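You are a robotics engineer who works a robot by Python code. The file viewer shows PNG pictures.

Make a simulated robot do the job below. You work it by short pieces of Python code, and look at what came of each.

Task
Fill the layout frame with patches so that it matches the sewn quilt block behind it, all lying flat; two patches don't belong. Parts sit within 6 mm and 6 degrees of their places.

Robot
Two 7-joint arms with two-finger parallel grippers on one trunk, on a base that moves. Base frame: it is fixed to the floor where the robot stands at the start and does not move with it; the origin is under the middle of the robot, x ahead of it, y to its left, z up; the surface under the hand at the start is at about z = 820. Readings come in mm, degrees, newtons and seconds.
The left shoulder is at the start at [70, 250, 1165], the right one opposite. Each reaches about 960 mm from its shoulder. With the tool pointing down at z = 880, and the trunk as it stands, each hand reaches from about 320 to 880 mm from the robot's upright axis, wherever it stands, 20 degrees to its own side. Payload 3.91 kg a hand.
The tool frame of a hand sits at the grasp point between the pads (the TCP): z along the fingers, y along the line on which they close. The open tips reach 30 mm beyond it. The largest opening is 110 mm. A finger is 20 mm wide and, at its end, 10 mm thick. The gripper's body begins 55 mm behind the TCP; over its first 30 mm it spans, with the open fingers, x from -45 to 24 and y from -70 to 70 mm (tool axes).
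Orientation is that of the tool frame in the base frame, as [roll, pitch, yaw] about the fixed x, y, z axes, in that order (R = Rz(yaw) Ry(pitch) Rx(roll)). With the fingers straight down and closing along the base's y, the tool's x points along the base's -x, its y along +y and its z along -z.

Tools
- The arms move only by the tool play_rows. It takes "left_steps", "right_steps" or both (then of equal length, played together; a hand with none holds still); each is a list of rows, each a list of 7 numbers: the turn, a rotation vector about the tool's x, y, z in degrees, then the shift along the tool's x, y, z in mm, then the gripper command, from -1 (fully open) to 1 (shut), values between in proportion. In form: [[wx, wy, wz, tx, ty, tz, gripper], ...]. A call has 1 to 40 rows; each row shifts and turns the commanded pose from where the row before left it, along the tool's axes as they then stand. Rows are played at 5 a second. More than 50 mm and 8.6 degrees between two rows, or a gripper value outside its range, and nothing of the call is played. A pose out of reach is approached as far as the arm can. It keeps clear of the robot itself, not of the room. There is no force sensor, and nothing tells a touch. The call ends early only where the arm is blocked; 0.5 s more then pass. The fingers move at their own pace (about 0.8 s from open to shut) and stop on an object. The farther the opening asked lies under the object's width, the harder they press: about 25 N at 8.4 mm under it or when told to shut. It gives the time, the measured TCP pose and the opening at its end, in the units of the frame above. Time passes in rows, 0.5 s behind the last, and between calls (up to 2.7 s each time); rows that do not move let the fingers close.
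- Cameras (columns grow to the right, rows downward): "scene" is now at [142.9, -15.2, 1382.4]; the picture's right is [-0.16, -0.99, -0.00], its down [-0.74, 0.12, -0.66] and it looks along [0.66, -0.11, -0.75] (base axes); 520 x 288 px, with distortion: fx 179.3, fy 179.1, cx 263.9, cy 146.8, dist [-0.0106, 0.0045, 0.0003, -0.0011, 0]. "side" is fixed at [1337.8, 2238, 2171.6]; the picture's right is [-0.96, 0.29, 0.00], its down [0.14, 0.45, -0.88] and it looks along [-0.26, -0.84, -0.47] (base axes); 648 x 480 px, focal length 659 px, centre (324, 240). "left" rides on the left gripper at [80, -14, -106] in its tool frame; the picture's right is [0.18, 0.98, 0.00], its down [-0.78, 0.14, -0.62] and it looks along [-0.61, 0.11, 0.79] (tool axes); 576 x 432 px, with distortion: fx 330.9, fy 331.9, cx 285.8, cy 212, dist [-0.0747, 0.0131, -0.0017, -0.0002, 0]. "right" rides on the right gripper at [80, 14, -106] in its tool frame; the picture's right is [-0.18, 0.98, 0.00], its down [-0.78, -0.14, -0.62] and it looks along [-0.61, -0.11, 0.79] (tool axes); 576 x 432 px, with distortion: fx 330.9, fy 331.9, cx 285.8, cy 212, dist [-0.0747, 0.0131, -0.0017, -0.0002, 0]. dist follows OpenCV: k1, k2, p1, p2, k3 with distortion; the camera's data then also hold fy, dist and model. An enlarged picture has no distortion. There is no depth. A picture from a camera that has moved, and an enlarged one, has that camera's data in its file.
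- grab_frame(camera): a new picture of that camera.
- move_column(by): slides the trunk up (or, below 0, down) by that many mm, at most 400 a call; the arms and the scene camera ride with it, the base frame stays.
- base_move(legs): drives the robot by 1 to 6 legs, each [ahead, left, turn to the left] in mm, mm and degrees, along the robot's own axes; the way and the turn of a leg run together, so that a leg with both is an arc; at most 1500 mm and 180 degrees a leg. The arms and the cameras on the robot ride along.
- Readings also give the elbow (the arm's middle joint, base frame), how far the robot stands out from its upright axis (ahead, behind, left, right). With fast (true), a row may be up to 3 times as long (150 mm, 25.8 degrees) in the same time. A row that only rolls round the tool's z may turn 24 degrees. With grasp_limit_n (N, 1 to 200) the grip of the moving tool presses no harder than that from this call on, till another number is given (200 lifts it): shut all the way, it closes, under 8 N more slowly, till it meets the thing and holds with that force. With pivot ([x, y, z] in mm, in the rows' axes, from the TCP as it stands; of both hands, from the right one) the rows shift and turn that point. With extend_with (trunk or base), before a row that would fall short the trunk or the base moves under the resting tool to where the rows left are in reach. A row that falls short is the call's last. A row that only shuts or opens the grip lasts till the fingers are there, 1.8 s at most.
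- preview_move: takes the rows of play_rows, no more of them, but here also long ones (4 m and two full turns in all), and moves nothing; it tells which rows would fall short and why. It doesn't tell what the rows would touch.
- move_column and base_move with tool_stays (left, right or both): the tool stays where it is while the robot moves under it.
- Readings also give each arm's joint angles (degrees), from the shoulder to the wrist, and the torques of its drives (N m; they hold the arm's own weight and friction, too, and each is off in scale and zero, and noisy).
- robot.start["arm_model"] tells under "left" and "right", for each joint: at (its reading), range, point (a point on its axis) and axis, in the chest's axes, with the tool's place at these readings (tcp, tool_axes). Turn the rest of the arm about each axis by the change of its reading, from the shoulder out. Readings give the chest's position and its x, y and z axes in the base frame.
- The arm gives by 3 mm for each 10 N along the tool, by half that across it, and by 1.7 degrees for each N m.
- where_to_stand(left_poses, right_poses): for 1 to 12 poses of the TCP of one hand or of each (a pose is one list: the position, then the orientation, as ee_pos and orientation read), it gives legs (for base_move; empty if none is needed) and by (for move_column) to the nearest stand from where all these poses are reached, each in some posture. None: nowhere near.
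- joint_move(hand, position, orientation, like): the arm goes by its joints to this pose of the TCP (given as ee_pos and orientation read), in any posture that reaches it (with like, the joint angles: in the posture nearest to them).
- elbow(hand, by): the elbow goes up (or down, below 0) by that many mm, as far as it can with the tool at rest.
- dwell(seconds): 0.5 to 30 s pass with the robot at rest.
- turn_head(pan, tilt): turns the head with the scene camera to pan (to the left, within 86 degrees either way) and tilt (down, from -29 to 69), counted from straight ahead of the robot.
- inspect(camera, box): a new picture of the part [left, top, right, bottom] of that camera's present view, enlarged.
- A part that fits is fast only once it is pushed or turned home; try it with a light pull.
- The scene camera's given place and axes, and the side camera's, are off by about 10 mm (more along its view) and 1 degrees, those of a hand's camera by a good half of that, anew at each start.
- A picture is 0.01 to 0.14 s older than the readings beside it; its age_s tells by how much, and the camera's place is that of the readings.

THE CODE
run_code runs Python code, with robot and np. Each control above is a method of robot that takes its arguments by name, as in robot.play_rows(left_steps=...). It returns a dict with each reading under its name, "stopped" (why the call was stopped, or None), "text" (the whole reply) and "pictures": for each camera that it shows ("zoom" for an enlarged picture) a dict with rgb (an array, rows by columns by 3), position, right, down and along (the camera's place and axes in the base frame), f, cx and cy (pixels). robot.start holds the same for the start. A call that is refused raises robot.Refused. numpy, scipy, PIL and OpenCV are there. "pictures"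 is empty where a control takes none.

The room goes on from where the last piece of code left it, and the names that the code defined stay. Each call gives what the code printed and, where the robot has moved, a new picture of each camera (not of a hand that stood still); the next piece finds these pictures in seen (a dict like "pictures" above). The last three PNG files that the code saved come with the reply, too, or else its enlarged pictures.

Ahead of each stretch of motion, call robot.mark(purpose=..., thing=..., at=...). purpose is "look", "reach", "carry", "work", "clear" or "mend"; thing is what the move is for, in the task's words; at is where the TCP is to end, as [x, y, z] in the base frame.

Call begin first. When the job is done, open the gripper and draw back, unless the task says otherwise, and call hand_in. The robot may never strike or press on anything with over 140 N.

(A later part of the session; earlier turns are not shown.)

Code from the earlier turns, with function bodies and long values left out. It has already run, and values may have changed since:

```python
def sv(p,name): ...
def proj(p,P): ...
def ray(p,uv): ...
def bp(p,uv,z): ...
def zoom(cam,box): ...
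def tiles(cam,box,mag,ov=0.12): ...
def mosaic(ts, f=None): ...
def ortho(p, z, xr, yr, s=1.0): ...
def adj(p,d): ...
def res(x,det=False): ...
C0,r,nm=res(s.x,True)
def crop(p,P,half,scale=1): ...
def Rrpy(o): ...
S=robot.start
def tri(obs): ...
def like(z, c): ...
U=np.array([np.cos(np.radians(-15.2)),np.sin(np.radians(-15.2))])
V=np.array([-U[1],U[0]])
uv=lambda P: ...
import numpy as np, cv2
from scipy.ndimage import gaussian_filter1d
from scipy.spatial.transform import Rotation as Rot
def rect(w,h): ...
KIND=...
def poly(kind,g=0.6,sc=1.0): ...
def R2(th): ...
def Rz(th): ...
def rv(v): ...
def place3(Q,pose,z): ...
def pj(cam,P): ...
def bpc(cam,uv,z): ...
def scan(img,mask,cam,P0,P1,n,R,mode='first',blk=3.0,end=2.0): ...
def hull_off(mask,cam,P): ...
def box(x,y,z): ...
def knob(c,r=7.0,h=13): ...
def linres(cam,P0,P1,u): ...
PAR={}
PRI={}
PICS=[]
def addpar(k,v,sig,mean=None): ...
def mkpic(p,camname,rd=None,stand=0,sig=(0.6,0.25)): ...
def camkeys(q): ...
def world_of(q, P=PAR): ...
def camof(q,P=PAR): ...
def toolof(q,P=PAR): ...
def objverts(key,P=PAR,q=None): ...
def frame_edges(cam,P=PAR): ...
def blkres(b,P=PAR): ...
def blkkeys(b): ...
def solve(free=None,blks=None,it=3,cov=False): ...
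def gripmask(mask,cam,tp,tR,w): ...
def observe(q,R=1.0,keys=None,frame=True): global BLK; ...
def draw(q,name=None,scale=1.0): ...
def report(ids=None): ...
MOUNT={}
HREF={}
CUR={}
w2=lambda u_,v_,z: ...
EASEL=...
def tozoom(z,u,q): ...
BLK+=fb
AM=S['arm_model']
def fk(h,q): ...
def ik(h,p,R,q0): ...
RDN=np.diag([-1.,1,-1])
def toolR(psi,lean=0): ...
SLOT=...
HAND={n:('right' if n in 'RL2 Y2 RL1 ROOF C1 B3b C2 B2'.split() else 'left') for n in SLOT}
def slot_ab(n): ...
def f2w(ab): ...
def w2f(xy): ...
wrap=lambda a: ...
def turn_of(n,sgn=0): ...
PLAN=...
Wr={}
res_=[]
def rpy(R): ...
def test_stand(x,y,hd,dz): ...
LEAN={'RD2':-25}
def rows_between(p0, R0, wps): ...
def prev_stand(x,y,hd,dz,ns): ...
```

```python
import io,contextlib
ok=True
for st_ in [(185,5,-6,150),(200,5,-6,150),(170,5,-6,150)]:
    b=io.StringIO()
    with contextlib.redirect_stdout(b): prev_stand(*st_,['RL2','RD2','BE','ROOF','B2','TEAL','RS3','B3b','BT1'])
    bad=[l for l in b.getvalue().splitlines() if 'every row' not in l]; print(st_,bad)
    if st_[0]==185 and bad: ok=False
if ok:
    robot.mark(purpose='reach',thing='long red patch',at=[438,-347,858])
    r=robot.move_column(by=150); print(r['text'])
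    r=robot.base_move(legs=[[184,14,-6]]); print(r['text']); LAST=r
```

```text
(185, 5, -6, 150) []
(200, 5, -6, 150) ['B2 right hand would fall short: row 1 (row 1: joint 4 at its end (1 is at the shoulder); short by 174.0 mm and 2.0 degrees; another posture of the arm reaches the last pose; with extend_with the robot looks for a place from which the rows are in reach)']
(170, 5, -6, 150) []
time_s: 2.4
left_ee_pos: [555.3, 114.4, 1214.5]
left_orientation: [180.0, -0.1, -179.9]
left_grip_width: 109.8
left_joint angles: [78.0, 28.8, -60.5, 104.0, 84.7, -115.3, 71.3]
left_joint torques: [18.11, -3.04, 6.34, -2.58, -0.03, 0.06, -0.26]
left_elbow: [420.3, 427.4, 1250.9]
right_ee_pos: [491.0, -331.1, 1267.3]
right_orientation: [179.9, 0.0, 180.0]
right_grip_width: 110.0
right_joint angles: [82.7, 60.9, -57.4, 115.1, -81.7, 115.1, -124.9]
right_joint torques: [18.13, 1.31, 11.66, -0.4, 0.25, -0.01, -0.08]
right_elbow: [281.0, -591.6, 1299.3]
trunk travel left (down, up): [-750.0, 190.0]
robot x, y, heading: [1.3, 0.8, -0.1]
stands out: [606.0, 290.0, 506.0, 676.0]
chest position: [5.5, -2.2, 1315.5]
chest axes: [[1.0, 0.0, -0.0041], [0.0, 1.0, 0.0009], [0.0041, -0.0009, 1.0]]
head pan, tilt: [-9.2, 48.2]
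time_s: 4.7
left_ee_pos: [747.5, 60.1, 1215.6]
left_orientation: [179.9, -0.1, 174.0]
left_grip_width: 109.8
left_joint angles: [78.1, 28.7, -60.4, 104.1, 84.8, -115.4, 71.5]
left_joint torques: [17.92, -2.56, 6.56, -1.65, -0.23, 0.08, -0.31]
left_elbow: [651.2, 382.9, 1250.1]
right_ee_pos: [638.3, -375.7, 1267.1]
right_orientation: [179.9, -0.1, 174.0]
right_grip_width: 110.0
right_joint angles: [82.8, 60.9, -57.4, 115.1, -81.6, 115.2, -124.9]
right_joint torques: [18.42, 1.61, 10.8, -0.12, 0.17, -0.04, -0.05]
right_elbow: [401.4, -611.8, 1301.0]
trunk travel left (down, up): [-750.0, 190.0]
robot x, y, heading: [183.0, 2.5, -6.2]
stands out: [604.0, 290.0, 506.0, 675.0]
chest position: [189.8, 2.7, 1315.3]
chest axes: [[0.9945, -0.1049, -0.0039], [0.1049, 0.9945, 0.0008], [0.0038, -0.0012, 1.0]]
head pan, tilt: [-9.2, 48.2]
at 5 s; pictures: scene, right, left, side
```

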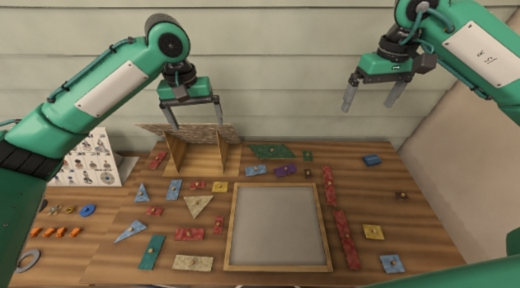

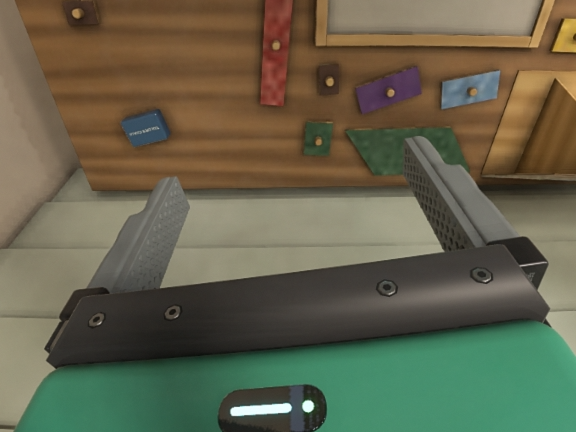

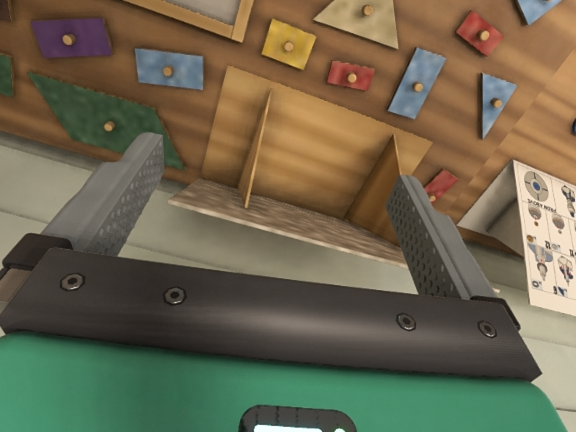

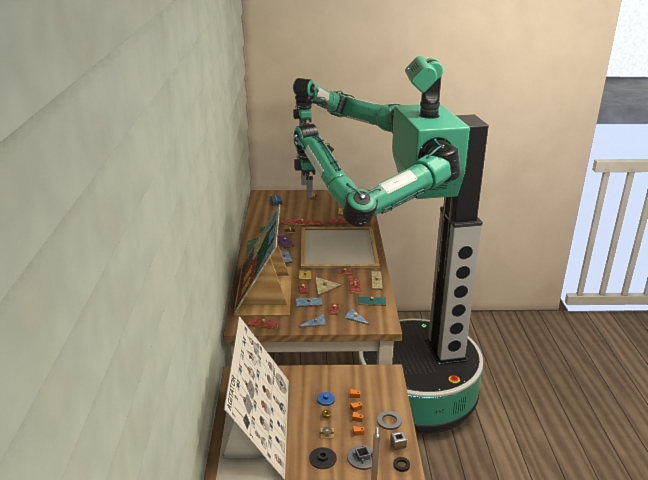

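```python
addpar(('stand',1),np.zeros(6),[5,5,0.5,0.05,0.05,0.5])
def snap(cam,tag='',box=None,mag=None,f=None,rd=None):
    if cam=='scene': box=box or [110,135,420,282]; mag=mag or 6
    elif cam=='side': box=box or [225,185,405,345]; mag=6
    else: box=box or [0,0,576,310]; mag=mag or 3.2; f=f or 1000
    p=mosaic(tiles(cam,box,mag),f)
    q=mkpic(p,cam,rd or LAST,stand=1); q['objs']=list(CUR.values()); q['tag']=tag
    if cam=='side': q['occ']=EASEL
    return q
new=[snap('scene','stand1'),snap('left','stand1'),snap('right','stand1')]
for q in PICS:
    if 'tp' in q: h=q['cam']; print(h,q['tp'],q['tp']-q['rd'][h+'_ee_pos'],np.degrees(Rot.from_matrix(q['tR']@Rrpy(q['rd'][h+'_orientation']).T).as_rotvec()))
new[0]['occ']=EASEL; new[1]['occ']=EASEL
PICS[0]['objs']=[k for k in PICS[0]['objs'] if k[1]!='RD2']; BLK[:]=[b for b in BLK if not(b['pic']==0 and b['key'][1]=='RD2')]
for R_ in (5,2.5,1.2):
    for q in new: observe(q,R_)
    solve([('stand',1)]+[('pn',q['id']) for q in new])
sd=solve(it=4,cov=True); report()
def show():
    for k in ['he_scene','he_left','he_right',('stand',1),'dims','frame','fd','fing']: print(k,np.round(PAR[k],3).tolist(),sd[k])
show(); draw(new[0],'a.png')
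```

```text
left [ 554.41  117.   1065.91] [0.71 2.3  1.71] [0.11 0.05 0.33]
right [ 490.6  -329.76 1117.99] [-0.6   0.04  0.79] [ 0.02  0.01 -0.35]
left [ 747.25   61.07 1215.53] [-0.25  0.97 -0.07] [0.06 0.04 0.34]
right [ 637.93 -375.21 1268.87] [-0.37  0.49  1.77] [-0.05  0.07 -0.46]
0 scene start 457 mad px 0.24 out 0 pn [-0.12  0.27 -0.13  0.   -0.02  0.01]
1 side start 424 mad px 0.22 out 3 pn [ 0.  0. -0. -0.  0.  0.]
2 left start 223 mad px 0.22 out 0 pn [-0.32 -0.81 -0.04  0.05  0.03 -0.26]
3 right start 179 mad px 0.23 out 0 pn [ 0.41  0.27  0.23 -0.1   0.13  0.25]
4 scene stand1 483 mad px 0.23 out 2 pn [ 0.12 -0.25  0.09 -0.    0.02 -0.01]
5 left stand1 251 mad px 0.20 out 0 pn [ 0.   -0.02  0.23  0.01  0.04 -0.22]
6 right stand1 193 mad px 0.16 out 0 pn [-0.17  0.39 -0.28 -0.13  0.01  0.31]
he_scene [-9.541, 2.491, 13.468, 0.003, -0.297, 0.039] [0.72 0.62 0.97 0.04 0.06 0.06]
he_left [2.044, -0.749, 0.719, 0.189, -0.012, -0.42] [0.51 0.5  0.8  0.17 0.16 0.07]
he_right [-1.677, 0.199, -5.395, 0.627, -0.134, 0.423] [0.53 0.52 0.83 0.17 0.16 0.08]
('stand', 1) [0.595, 0.734, 0.058, 0.021, 0.026, 0.007] [0.64 0.62 0.36 0.04 0.04 0.06]
dims [0.407, 1.002, 825.684, 4.5] [0.02 0.   0.97 0.7 ]
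frame [558.284, -123.348, -105.444] [0.58 0.41 0.07]
fd [160.816, 144.567, 15.82, 829.537, 823.798, 0.545] [0.2  0.19 0.1  0.98 0.97 0.28]
fing [9.689, 0.36, 29.98] [0.08 0.27 0.3 ]
at 5 s; pictures: a.png
```

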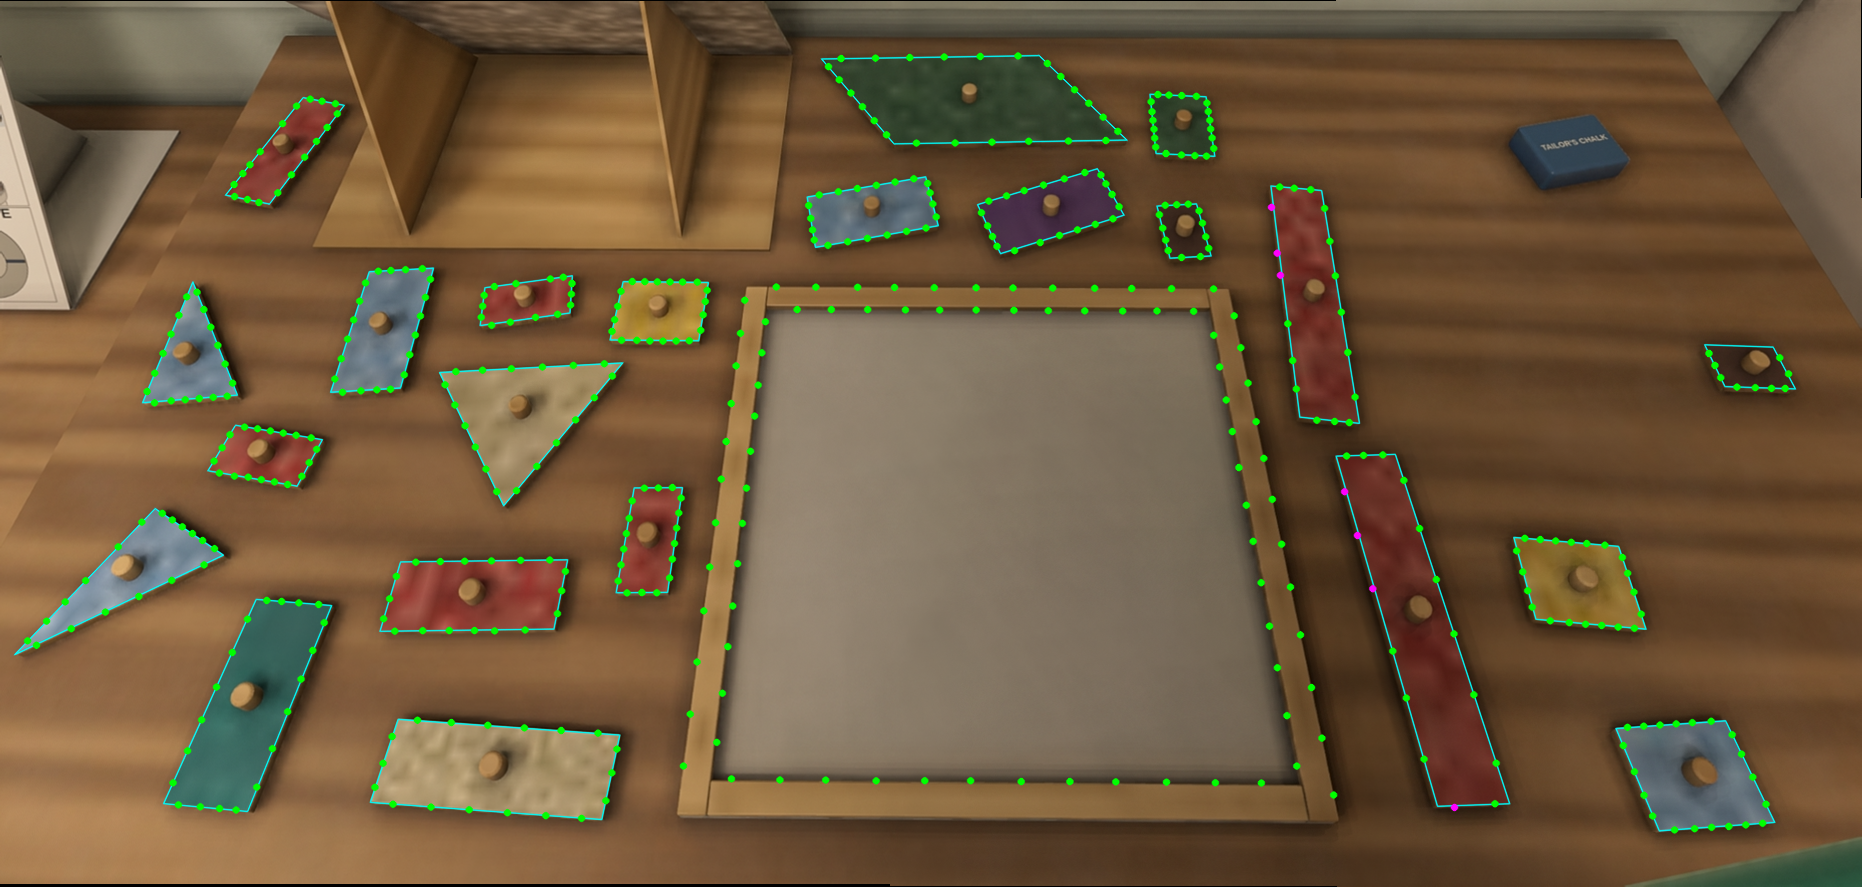

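```python
for h,sg in [('left',-1),('right',1)]:
    mp=np.array([80,14.5*sg,-106.5]); al=np.array([0,0,-2.4])-mp; al/=np.linalg.norm(al); ri=np.cross(al,[0,0,1.]); ri/=np.linalg.norm(ri); ri*=np.sign(ri[1])
    MOUNT[h]=(mp,np.stack([ri,np.cross(al,ri),al],1))
for q in PICS:
    if 'tp' in q:
        mp,mR=MOUNT[q['cam']]; q['tR']=q['R']@mR.T; q['tp']=q['pos']-q['tR']@mp
sd=solve(it=4,cov=True); report(); show()
src3=r'''
def gcmd(w): return float(np.clip(1-w/55,-1,1))
def psi_of(R): return np.degrees(np.arctan2(-R[0,1],R[1,1]))
def lean_of(R): return np.degrees(Rot.from_matrix((Rz(psi_of(R))@RDN).T@R).as_rotvec())
def smooth(x): x=np.clip(x,0,1); return x*x*(3-2*x)
def rounded(pts,rad):
    pts=[np.array(p,float) for p in pts]; out=[pts[0][None]]; cur=pts[0]; t=np.linspace(0,1,40)[1:,None]
    for i in range(1,len(pts)-1):
        a,b,c=pts[i-1:i+2]; la,lc=np.linalg.norm(a-b),np.linalg.norm(c-b)
        ra,rc=rad[i-1]; ra=min(ra,la*(0.5 if i>1 else 0.9)); rc=min(rc,lc*(0.5 if i<len(pts)-2 else 0.9))
        A=b+(a-b)/la*ra; C=b+(c-b)/lc*rc
        out+=[cur+(A-cur)*t,(1-t)**2*A+2*t*(1-t)*b+t*t*C]; cur=C
    out.append(cur+(pts[-1]-cur)*t); return np.concatenate(out)
def timed(p0,R0,R1,dpsi,pts,rad,g0,g1,zslow=885,vmax=46,wmax=8.0,rot_by='xy',rot_span=(0,1)):
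    # pts: path of the finger tips' middle ; returns waypoints (TCP, R, grip)
    P=rounded(pts,rad); d=np.diff(P,axis=0)
    w=np.linalg.norm(d[:,:2] if rot_by=='xy' else d,axis=1); fr=np.r_[0,np.cumsum(w)]/max(w.sum(),1e-9)
    fr=np.clip((fr-rot_span[0])/(rot_span[1]-rot_span[0]),0,1)
    ps0=psi_of(R0); l0,l1=lean_of(R0),lean_of(R1); dps=dpsi+wrap(psi_of(R1)-ps0-dpsi)
    ang=np.hypot(dps,np.linalg.norm(l1-l0))
    vz=np.where(P[1:,2]<zslow,19,vmax)
    c=np.maximum(np.hypot(np.linalg.norm(d[:,:2],axis=1)/vmax,d[:,2]/vz),np.diff(fr)*ang/wmax)+1e-9; C=np.r_[0,np.cumsum(c)]
    n=max(0,int(np.ceil(C[-1]-2.1))); wt=np.array([0.35,0.7]+[1]*n+[0.6,0.32,0.13]); cs=np.cumsum(wt)/wt.sum()*C[-1]
    out=[]
    for x in cs:
        f=np.interp(x,C,fr); R=Rz(ps0+dps*f)@RDN@rv(l0+(l1-l0)*f); p=np.array([np.interp(x,C,P[:,j]) for j in range(3)])
        out.append((p-30*R[:,2],R,g0+(g1-g0)*min(1,x/C[-1]*1.6)))
    return out
EST={};GRIP={'left':-1.0,'right':-1.0};LOG=[]
def play(h,wps,check=True,**kw):
    global LAST
    rows=rows_between(*EST[h],wps); A=np.array(rows)
    assert np.linalg.norm(A[:,3:6],axis=1).max()<=50 and np.linalg.norm(A[:,:3],axis=1).max()<=8.6,(np.linalg.norm(A[:,3:6],axis=1).max(),np.linalg.norm(A[:,:3],axis=1).max())
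    assert len(rows)<=40,len(rows)
    if check:
        t=robot.preview_move(**{h+'_steps':rows})['text']
        assert 'every row is in reach' in t,t
    r=robot.play_rows(**{h+'_steps':rows},**kw); LAST=r; EST[h]=(wps[-1][0].copy(),wps[-1][1].copy()); GRIP[h]=wps[-1][2]
    LOG.append((h,rows,{k:v for k,v in r.items() if k!='pictures'}))
    print(' ',h,len(rows),'rows t',r['time_s'],'aim',wps[-1][0],'read',r[h+'_ee_pos'],'w',r[h+'_grip_width'],'q',r[h+'_joint angles'],'stopped',r['stopped'])
    assert r['stopped'] is None,r['text']
    return r
def tips(h): return EST[h][0]+30*EST[h][1][:,2]
def hand_snap(h,tag,R=(2.5,1.0),extra=(),**kw):
    q=snap(h,tag,**kw); fr=[('pn',q['id'])]+[k for k in q['objs'] if k[0]=='held']+list(extra)
    for R_ in R: observe(q,R_); solve(fr,it=3)
    tp,tR=toolof(q); e=EST[h]
    print('  pic',q['id'],tag,'seen-aim',tp-e[0],np.degrees(Rot.from_matrix(tR@e[1].T).as_rotvec()),'| cam-aim',q['tp']-e[0]); report([q['id']])
    q['aim']=e; EST[h]=(tp,tR); return q
'''
open('mo.py','w').write(src3); exec(src3)
EST['left']=toolof(PICS[5]); EST['right']=toolof(PICS[6]); print(EST)
FA=PAR['frame'][2]+90
n='RL2'; h='right'; t=turn_of(n,PLAN[n][1]); pk=FA+PLAN[n][0]-t; k=PAR[CUR[n]]; zt=PAR['dims'][2]
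R1=toolR(pk); end=np.r_[k[:2],zt+24]
w=timed(*EST[h],R1,pk-psi_of(EST[h][1]),[tips(h),np.r_[k[:2],zt+110],end],[(200,70)],GRIP[h],gcmd(28),rot_by='all',rot_span=(0,0.9))
robot.mark(purpose='reach',thing='long red patch',at=[*k[:2].tolist(),zt+32])
play(h,w)
q=hand_snap(h,'pre RL2'); draw(q,'a.png')
```

```text
0 scene start 457 mad px 0.24 out 0 pn [-0.12  0.27 -0.12  0.   -0.02  0.01]
1 side start 424 mad px 0.22 out 3 pn [ 0.  0. -0. -0.  0.  0.]
2 left start 223 mad px 0.22 out 0 pn [-0.32 -0.78 -0.01 -0.06  0.02 -0.04]
3 right start 179 mad px 0.23 out 0 pn [0.41 0.24 0.24 0.01 0.13 0.03]
4 scene stand1 483 mad px 0.23 out 2 pn [ 0.12 -0.25  0.07 -0.    0.02 -0.01]
5 left stand1 251 mad px 0.21 out 0 pn [ 0.01  0.    0.23 -0.1   0.05  0.  ]
6 right stand1 193 mad px 0.16 out 0 pn [-0.18  0.37 -0.29 -0.02 -0.    0.09]
he_scene [-9.547, 2.707, 13.963, 0.003, -0.296, 0.041] [0.72 0.62 0.97 0.04 0.06 0.06]
he_left [2.038, -1.033, 1.117, 0.172, -0.058, -0.177] [0.51 0.5  0.8  0.17 0.16 0.07]
he_right [-1.672, -0.092, -4.993, 0.607, -0.09, 0.187] [0.53 0.52 0.83 0.17 0.16 0.08]
('stand', 1) [0.548, 0.751, 0.037, 0.021, 0.026, 0.007] [0.64 0.62 0.36 0.04 0.04 0.06]
dims [0.407, 1.002, 825.352, 4.5] [0.02 0.   0.97 0.7 ]
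frame [558.317, -123.344, -105.447] [0.58 0.41 0.07]
fd [160.766, 144.521, 15.815, 829.202, 823.465, 0.546] [0.2  0.19 0.1  0.98 0.97 0.28]
fing [9.688, 0.382, 29.97] [0.08 0.27 0.3 ]
{'left': (array([ 748.03,   61.72, 1215.28]), array([[-0.99,  0.1 , -0.  ],
       [ 0.1 ,  0.99,  0.  ],
       [ 0.  ,  0.  , -1.  ]])), 'right': (array([ 638.61, -374.26, 1267.99]), array([[-0.99,  0.1 , -0.  ],
       [ 0.1 ,  0.99,  0.  ],
       [ 0.  ,  0.  , -1.  ]]))}
  right 18 rows t 9.1 aim [ 437.09 -347.67  879.35] read [436.0, -348.6, 881.1] w 28.6 q [44.2, 75.9, -92.6, 135.5, -134.0, 67.3, -13.4] stopped None
  pic 7 pre RL2 seen-aim [0.52 0.48 0.6 ] [ 0.18  0.19 -0.18] | cam-aim [-0.14 -2.41  1.28]
7 right pre RL2 43 mad px 0.29 out 1 pn [ 0.06  2.17 -0.68 -0.03  0.05 -0.11]
at 9 s; pictures: scene, right, side, a.png
```

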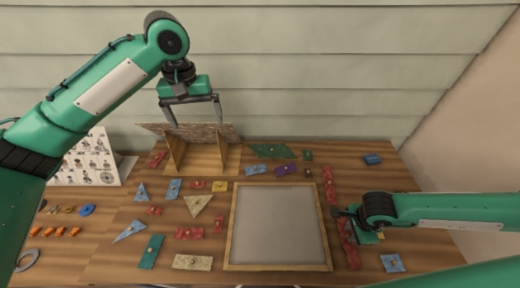

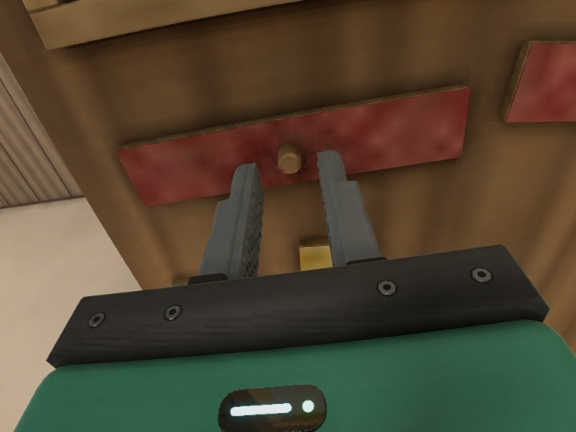

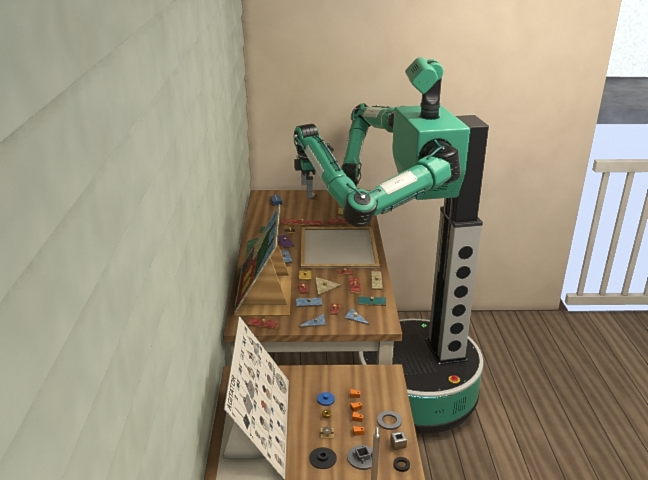

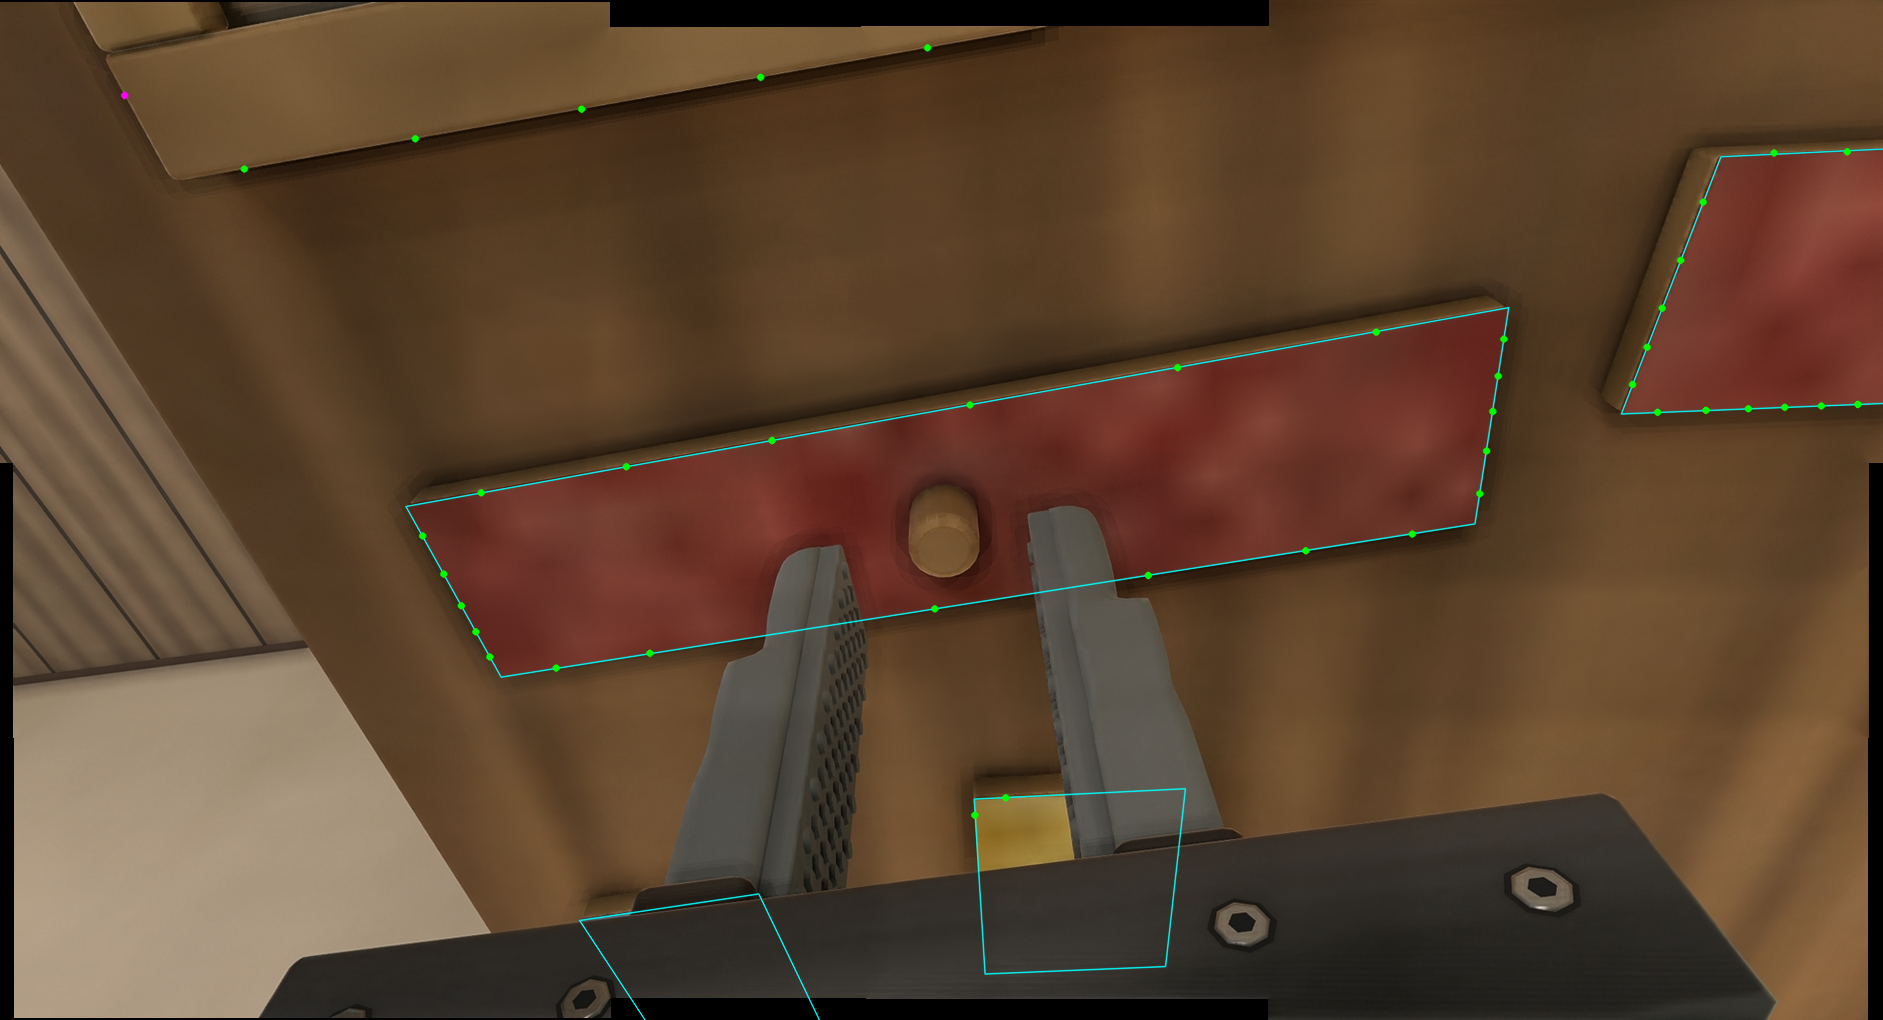

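```python
for q_ in PICS:
    if 'tp' in q_: PRI[('pn',q_['id'])]=(np.zeros(6),np.array([1.0]*3+[0.15]*3))
mkpic.__defaults__=(None,0,(1.0,0.15))
sd=solve(it=3,cov=True); show(); EST['right']=toolof(q)
tp,tR=toolof(q); fx,fy,fz=PAR['fing']
print('finger corners',pj(camof(q),np.array([[fx,s_*(28.6/2+fy),fz] for s_ in(-1,1)])@tR.T+tp), 'tips above patch',tips('right')[2]-PAR['dims'][2])
PAR['dims'][3]=PAR['fd'][3]-PAR['dims'][2]+0.6  # guess until a patch lies in the frame
src4=r'''
GH=2.0; VER={}
def newkey(kind,n): VER[n]=VER.get(n,0)+1; return (kind,n,VER[n])
def tool_for(key,xy,th,z):
    # TCP pose that puts the held patch (as measured) level-referenced at xy, th, z
    v=PAR[key]; H=HREF[key]; Rw=Rz(th-v[2]); tR=Rw@H[1].T
    return np.r_[xy,z]-tR@(H[1]@[v[0],v[1],v[3]]+H[0]),tR
def grasp_rows(n,h,R1,gh=GH):
    k=PAR[CUR[n]]; zt=PAR['dims'][2]; tip=np.r_[k[:2],zt+gh+10*abs(R1[2,0])]
    return tip,tip-30*R1[:,2]
def make_held(n,h,tp,tR):
    k=PAR[CUR[n]]; z=PAR['dims'][2]+(PAR['dims'][3] if CUR[n][0]=='in' else 0); key=newkey('held',n)
    HREF[key]=(tR.T@(np.r_[k[:2],z]-tp),tR.T@Rz(k[2])); addpar(key,np.zeros(6),[1.5,1.5,1.5,1.2,1.0,1.0]); return key
def carry_wps(n,h,key,tp,tR,turn,ab,hover=11.0,via=None,ztop=872):
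    zt=PAR['dims'][2]+PAR['dims'][3]; p1,R1=tool_for(key,f2w(ab),PAR['frame'][2],zt+hover)
    a=tp+30*tR[:,2]; b=p1+30*R1[:,2]; za=ztop+(a[2]-PAR['dims'][2]-GH)
    pts=[a,np.r_[a[:2],za]]+([np.r_[v,za] for v in via] if via else [])+[np.r_[b[:2],za],b]
    return timed(tp,tR,R1,turn,pts,[(22,30)]+[(60,60)]*len(via or [])+[(35,12)],1,1)
def pick_carry(n,h,ab,thing,turn,R1,approach=None,via=None):
    tip,p=grasp_rows(n,h,R1); g=gcmd(28)
    if approach is None:
        p0,R0=EST[h]; w=[(p0+(p-p0)*f,R1,g) for f in (0.3,0.7,0.92,1.0)]
    else: w=approach
    robot.mark(purpose='reach',thing=thing,at=p.round(1).tolist())
    play(h,w+[(p,R1,g),(p,R1,1.0)])
    assert 7<LAST[h+'_grip_width']<14,'grip'
    key=make_held(n,h,p,R1); CUR[n]=key
    w=carry_wps(n,h,key,p,R1,turn,ab,via=via)
    robot.mark(purpose='carry',thing=thing,at=tool_for(key,f2w(ab),PAR['frame'][2],PAR['dims'][2]+PAR['dims'][3])[0].round(1).tolist())
    play(h,w)
def state(key,q=None):
    W=objverts(key,PAR,q); Q=poly(KIND[key[1]],*PAR['dims'][:2]); A=w2f(W); a=Q-Q.mean(0); b=A-A.mean(0)
    th=np.degrees(np.arctan2((a[:,0]*b[:,1]-a[:,1]*b[:,0]).sum(),(a*b).sum()))
    return A.mean(0)-R2(th)@Q.mean(0),th,W[:,2]-PAR['dims'][2]-PAR['dims'][3],A
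def sep(A,B):
    best=-1e9
    for P,Q in((A,B),(B,A)):
        d=np.roll(P,-1,0)-P; n=np.stack([d[:,1],-d[:,0]],1); n/=np.linalg.norm(n,axis=1)[:,None]
        best=max(best,((Q@n.T).min(0)-(n*P).sum(1)).max())
    return best
def gaps(A,n,lim=6):
    wa,wb=PAR['fd'][:2]; g={'L':A[:,0].min()+wa,'R':wa-A[:,0].max(),'N':A[:,1].min()+wb,'F':wb-A[:,1].max()}
    for m,k in CUR.items():
        if k[0]=='in' and m!=n: g[m]=sep(A,w2f(objverts(k)))
    return {k:round(float(v),2) for k,v in g.items() if v<lim}
def tell(n,q=None):
    c,th,z,A=state(CUR[n],q); print('  ',n,'off',c-slot_ab(n),'th %.2f'%th,'z',z,'gaps',gaps(A,n),'held',PAR[CUR[n]] if CUR[n][0]=='held' else '')
'''
open('pp.py','w').write(src4); exec(src4)
n='RL2';h='right'
pick_carry(n,h,slot_ab(n)+[-1.5,1.5],'long red patch',t,toolR(pk))
q=hand_snap(h,'hover RL2'); tell(n,q); draw(q,'a.png')
```

```text
he_scene [-8.762, 2.46, 13.93, 0.006, -0.324, 0.008] [0.76 0.7  0.97 0.04 0.06 0.06]
he_left [2.126, -0.941, 0.844, 0.195, -0.083, -0.197] [0.34 0.36 0.73 0.11 0.11 0.06]
he_right [-1.765, -0.088, -5.328, 0.598, -0.065, 0.176] [0.32 0.34 0.75 0.09 0.1  0.06]
('stand', 1) [0.529, 0.935, -0.015, 0.023, 0.026, 0.003] [0.69 0.69 0.38 0.04 0.04 0.06]
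dims [0.406, 1.0, 826.147, 4.5] [0.02 0.   0.99 0.7 ]
frame [558.067, -123.727, -105.417] [0.66 0.57 0.07]
fd [160.601, 144.402, 15.818, 830.012, 824.294, 0.511] [0.23 0.22 0.09 1.01 1.   0.28]
fing [9.708, 0.484, 29.982] [0.07 0.24 0.3 ]
finger corners [[ 841.45  544.09]
 [1026.3   513.53]] tips above patch 24.140650340999514
  right 6 rows t 10.7 aim [ 437.21 -347.93  858.15] read [436.8, -348.4, 858.5] w 11.0 q [42.3, 74.3, -93.4, 133.0, -136.8, 65.3, -13.2] stopped None
  right 17 rows t 14.8 aim [ 423.29 -151.43  873.61] read [422.5, -150.0, 871.7] w 11.0 q [51.8, 39.6, -106.6, 136.0, -140.4, 85.9, -67.8] stopped None
  pic 8 hover RL2 seen-aim [-0.85  1.27 -0.34] [-0.05 -0.12  0.18] | cam-aim [ 0.06  0.1  -0.32]
8 right hover RL2 37 mad px 0.44 out 0 pn [-1.46  0.26 -0.06  0.06  0.1  -0.04]
   RL2 off [-2.37  0.47] th -0.23 z [10.03 10.65 11.35 10.73] gaps {'R': 3.22, 'N': 0.84} held [ 0.12  0.06 -0.4   0.03  0.89 -0.17]
at 15 s; pictures: scene, right, side, a.png
```

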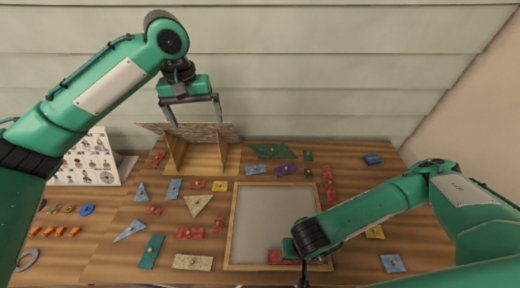

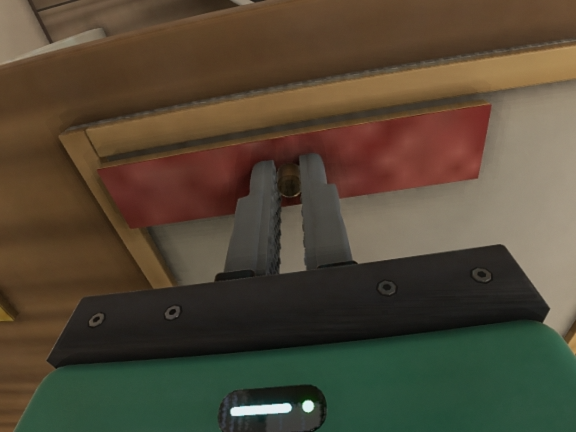

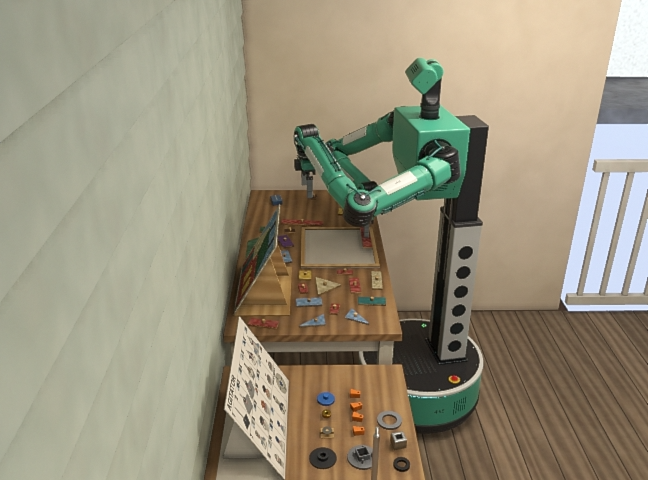

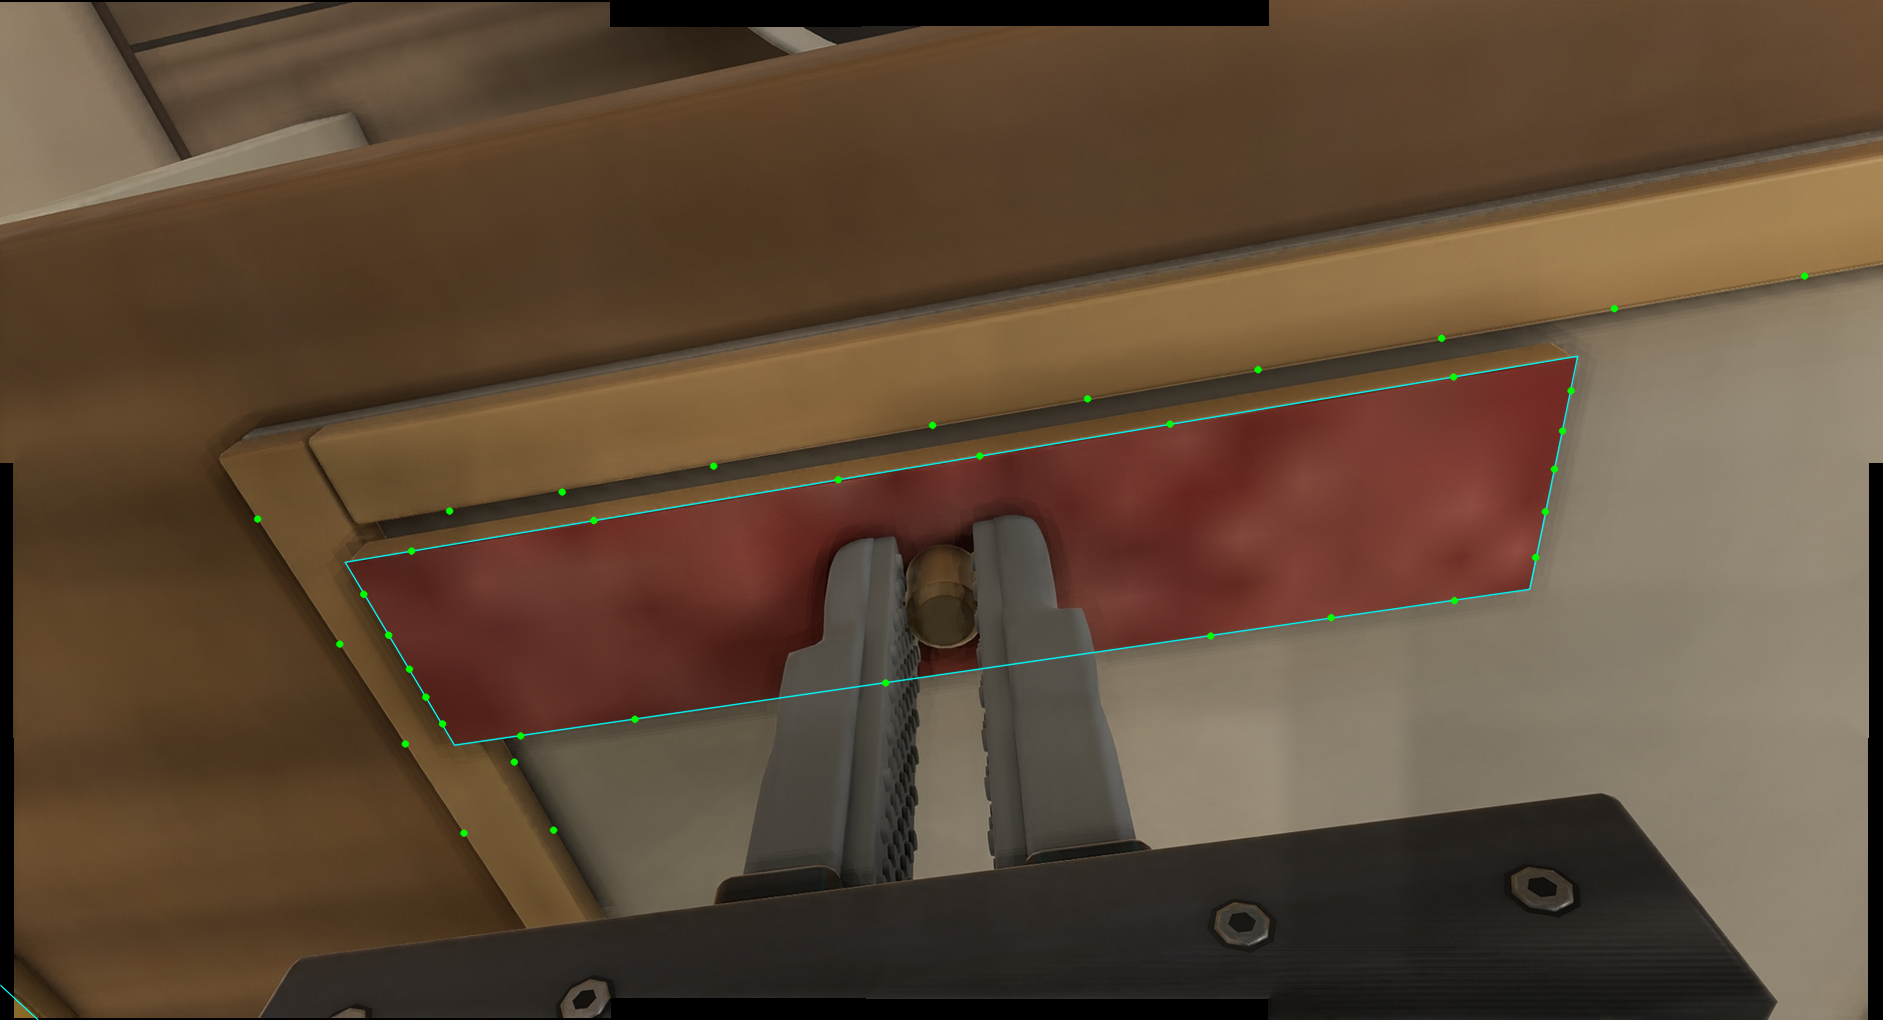

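```python
def vprofile(q,A,B,zs):
    cam=camof(q); ts=np.linspace(0.15,0.85,60)
    P=np.array([[np.r_[A[:2]+(B[:2]-A[:2])*t_,z] for z in zs] for t_ in ts]); u=pj(cam,P).astype(np.float32)
    return cv2.remap(q['img'],u[...,0],u[...,1],cv2.INTER_CUBIC).astype(float).mean(0)
zt=PAR['dims'][2]; zs=np.arange(zt-10,zt+7,0.1); qs=PICS[1]
def peaks(c):
    G=np.linalg.norm(gaussian_filter1d(c,2,axis=0,order=1),axis=1)*10
    return [(round(zs[i]-zt,1),round(G[i])) for i in range(1,len(G)-1) if G[i]>G[i-1] and G[i]>=G[i+1] and G[i]>8]
for nme in ['Y1','TEAL','B3a','BT1','BE','RD1']:
    W=objverts(('tab',nme,0)); best=max(range(len(W)),key=lambda i:((W[i]+W[(i+1)%len(W)])[:2]@V))
    print(nme,peaks(vprofile(qs,W[best],W[(best+1)%len(W)],zs)))
wa,wb,rw=PAR['fd'][:3]
print('frame',peaks(vprofile(qs,f2w([-wa-rw,-wb]),f2w([-wa-rw,wb]),zs)))
print('frame',peaks(vprofile(qs,f2w([-wa-rw,40]),f2w([-wa-rw,wb]),zs)))
print('near outer, hand',peaks(vprofile(PICS[8],f2w([0,-wb-rw]),f2w([150,-wb-rw]),zs)))
print('near outer, scene0',peaks(vprofile(PICS[0],f2w([-150,-wb-rw]),f2w([150,-wb-rw]),zs)))
print(PAR['fd'][3:5]-zt)
```

```text
Y1 [(np.float64(-9.2), 9), (np.float64(-7.8), 25), (np.float64(-6.8), 30), (np.float64(-5.1), 9), (np.float64(-1.9), 36), (np.float64(-0.9), 18), (np.float64(0.0), 81), (np.float64(1.0), 15)]
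TEAL [(np.float64(-9.6), 8), (np.float64(-7.8), 27), (np.float64(-6.8), 23), (np.float64(-4.6), 10), (np.float64(-1.7), 111), (np.float64(-0.7), 145), (np.float64(0.3), 52)]
B3a [(np.float64(-9.2), 11), (np.float64(-8.0), 25), (np.float64(-7.0), 26), (np.float64(-1.9), 97), (np.float64(-1.0), 88), (np.float64(-0.1), 125), (np.float64(1.0), 14)]
BT1 [(np.float64(-9.2), 18), (np.float64(-8.1), 29), (np.float64(-7.1), 30), (np.float64(-4.8), 8), (np.float64(-2.0), 110), (np.float64(-1.1), 118), (np.float64(-0.1), 168), (np.float64(1.0), 17)]
BE [(np.float64(-9.6), 9), (np.float64(-7.7), 54), (np.float64(-6.6), 10), (np.float64(-3.1), 8), (np.float64(-1.8), 105), (np.float64(-0.9), 54), (np.float64(0.0), 174), (np.float64(1.1), 14)]
RD1 [(np.float64(-9.6), 11), (np.float64(-7.9), 31), (np.float64(-6.9), 21), (np.float64(-3.0), 10), (np.float64(-1.8), 111), (np.float64(-0.8), 149), (np.float64(0.2), 103)]
frame [(np.float64(-9.2), 8), (np.float64(-7.9), 37), (np.float64(-6.8), 28), (np.float64(-3.8), 77), (np.float64(-2.7), 96), (np.float64(-1.7), 16), (np.float64(1.9), 10), (np.float64(3.4), 110), (np.float64(5.1), 20)]
frame [(np.float64(-8.2), 19), (np.float64(-7.1), 38), (np.float64(-3.7), 85), (np.float64(-2.5), 121), (np.float64(-1.5), 16), (np.float64(1.8), 11), (np.float64(3.2), 98), (np.float64(4.8), 17)]
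near outer, hand [(np.float64(-7.5), 36), (np.float64(-4.4), 20), (np.float64(-3.3), 19), (np.float64(-2.3), 30), (np.float64(-1.4), 9), (np.float64(3.0), 17), (np.float64(4.8), 29)]
near outer, scene0 [(np.float64(-7.4), 14), (np.float64(-4.3), 28), (np.float64(-2.0), 26), (np.float64(3.7), 48), (np.float64(6.4), 11)]
[ 3.87 -1.85]
at 15 s; pictures: none, as the robot has not moved
```

```python
PAR['dims'][3]=5.0; PRI['dims'][0][3]=5.0; PRI['dims'][1][3]=0.2
def tool_for(key,xy,th,z):
    v=PAR[key]; H=HREF[key]; Rp=H[1]@rv([v[4],v[5],0])@Rz(v[2]); tR=Rz(th)@Rp.T
    return np.r_[xy,z]-tR@(H[1]@[v[0],v[1],v[3]]+H[0]),tR
def pose_at(n,ab,dz,dth=0): return tool_for(CUR[n],f2w(ab),PAR['frame'][2]+dth,PAR['dims'][2]+PAR['dims'][3]+dz)
n='RL2';h='right'; ab=slot_ab(n)+[-1.5,1.5]
play(h,[(*pose_at(n,ab,dz),1.0) for dz in (8,3.5,1.2,0.5)])
q=hand_snap(h,'low RL2'); tell(n,q); draw(q,'a.png')
```

```text
right 4 rows t 15.8 aim [ 423.72 -151.52  863.61] read [423.0, -152.9, 864.3] w 11.0 q [51.5, 40.0, -106.7, 134.6, -140.0, 84.2, -69.0] stopped None
  pic 9 low RL2 seen-aim [ 0.25 -0.34  0.3 ] [-0.25 -0.08 -0.08] | cam-aim [-0.76 -0.58 -0.37]
9 right low RL2 30 mad px 0.46 out 0 pn [ 0.46 -0.67  0.64 -0.01  0.02 -0.  ]
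   RL2 off [-1.14  2.06] th -0.10 z [0.59 1.19 0.99 0.4 ] gaps {'R': 2.03, 'N': 2.63} held [ 0.1   0.21 -0.43  0.03  0.47 -0.13]
at 16 s; pictures: scene, right, side, a.png
```

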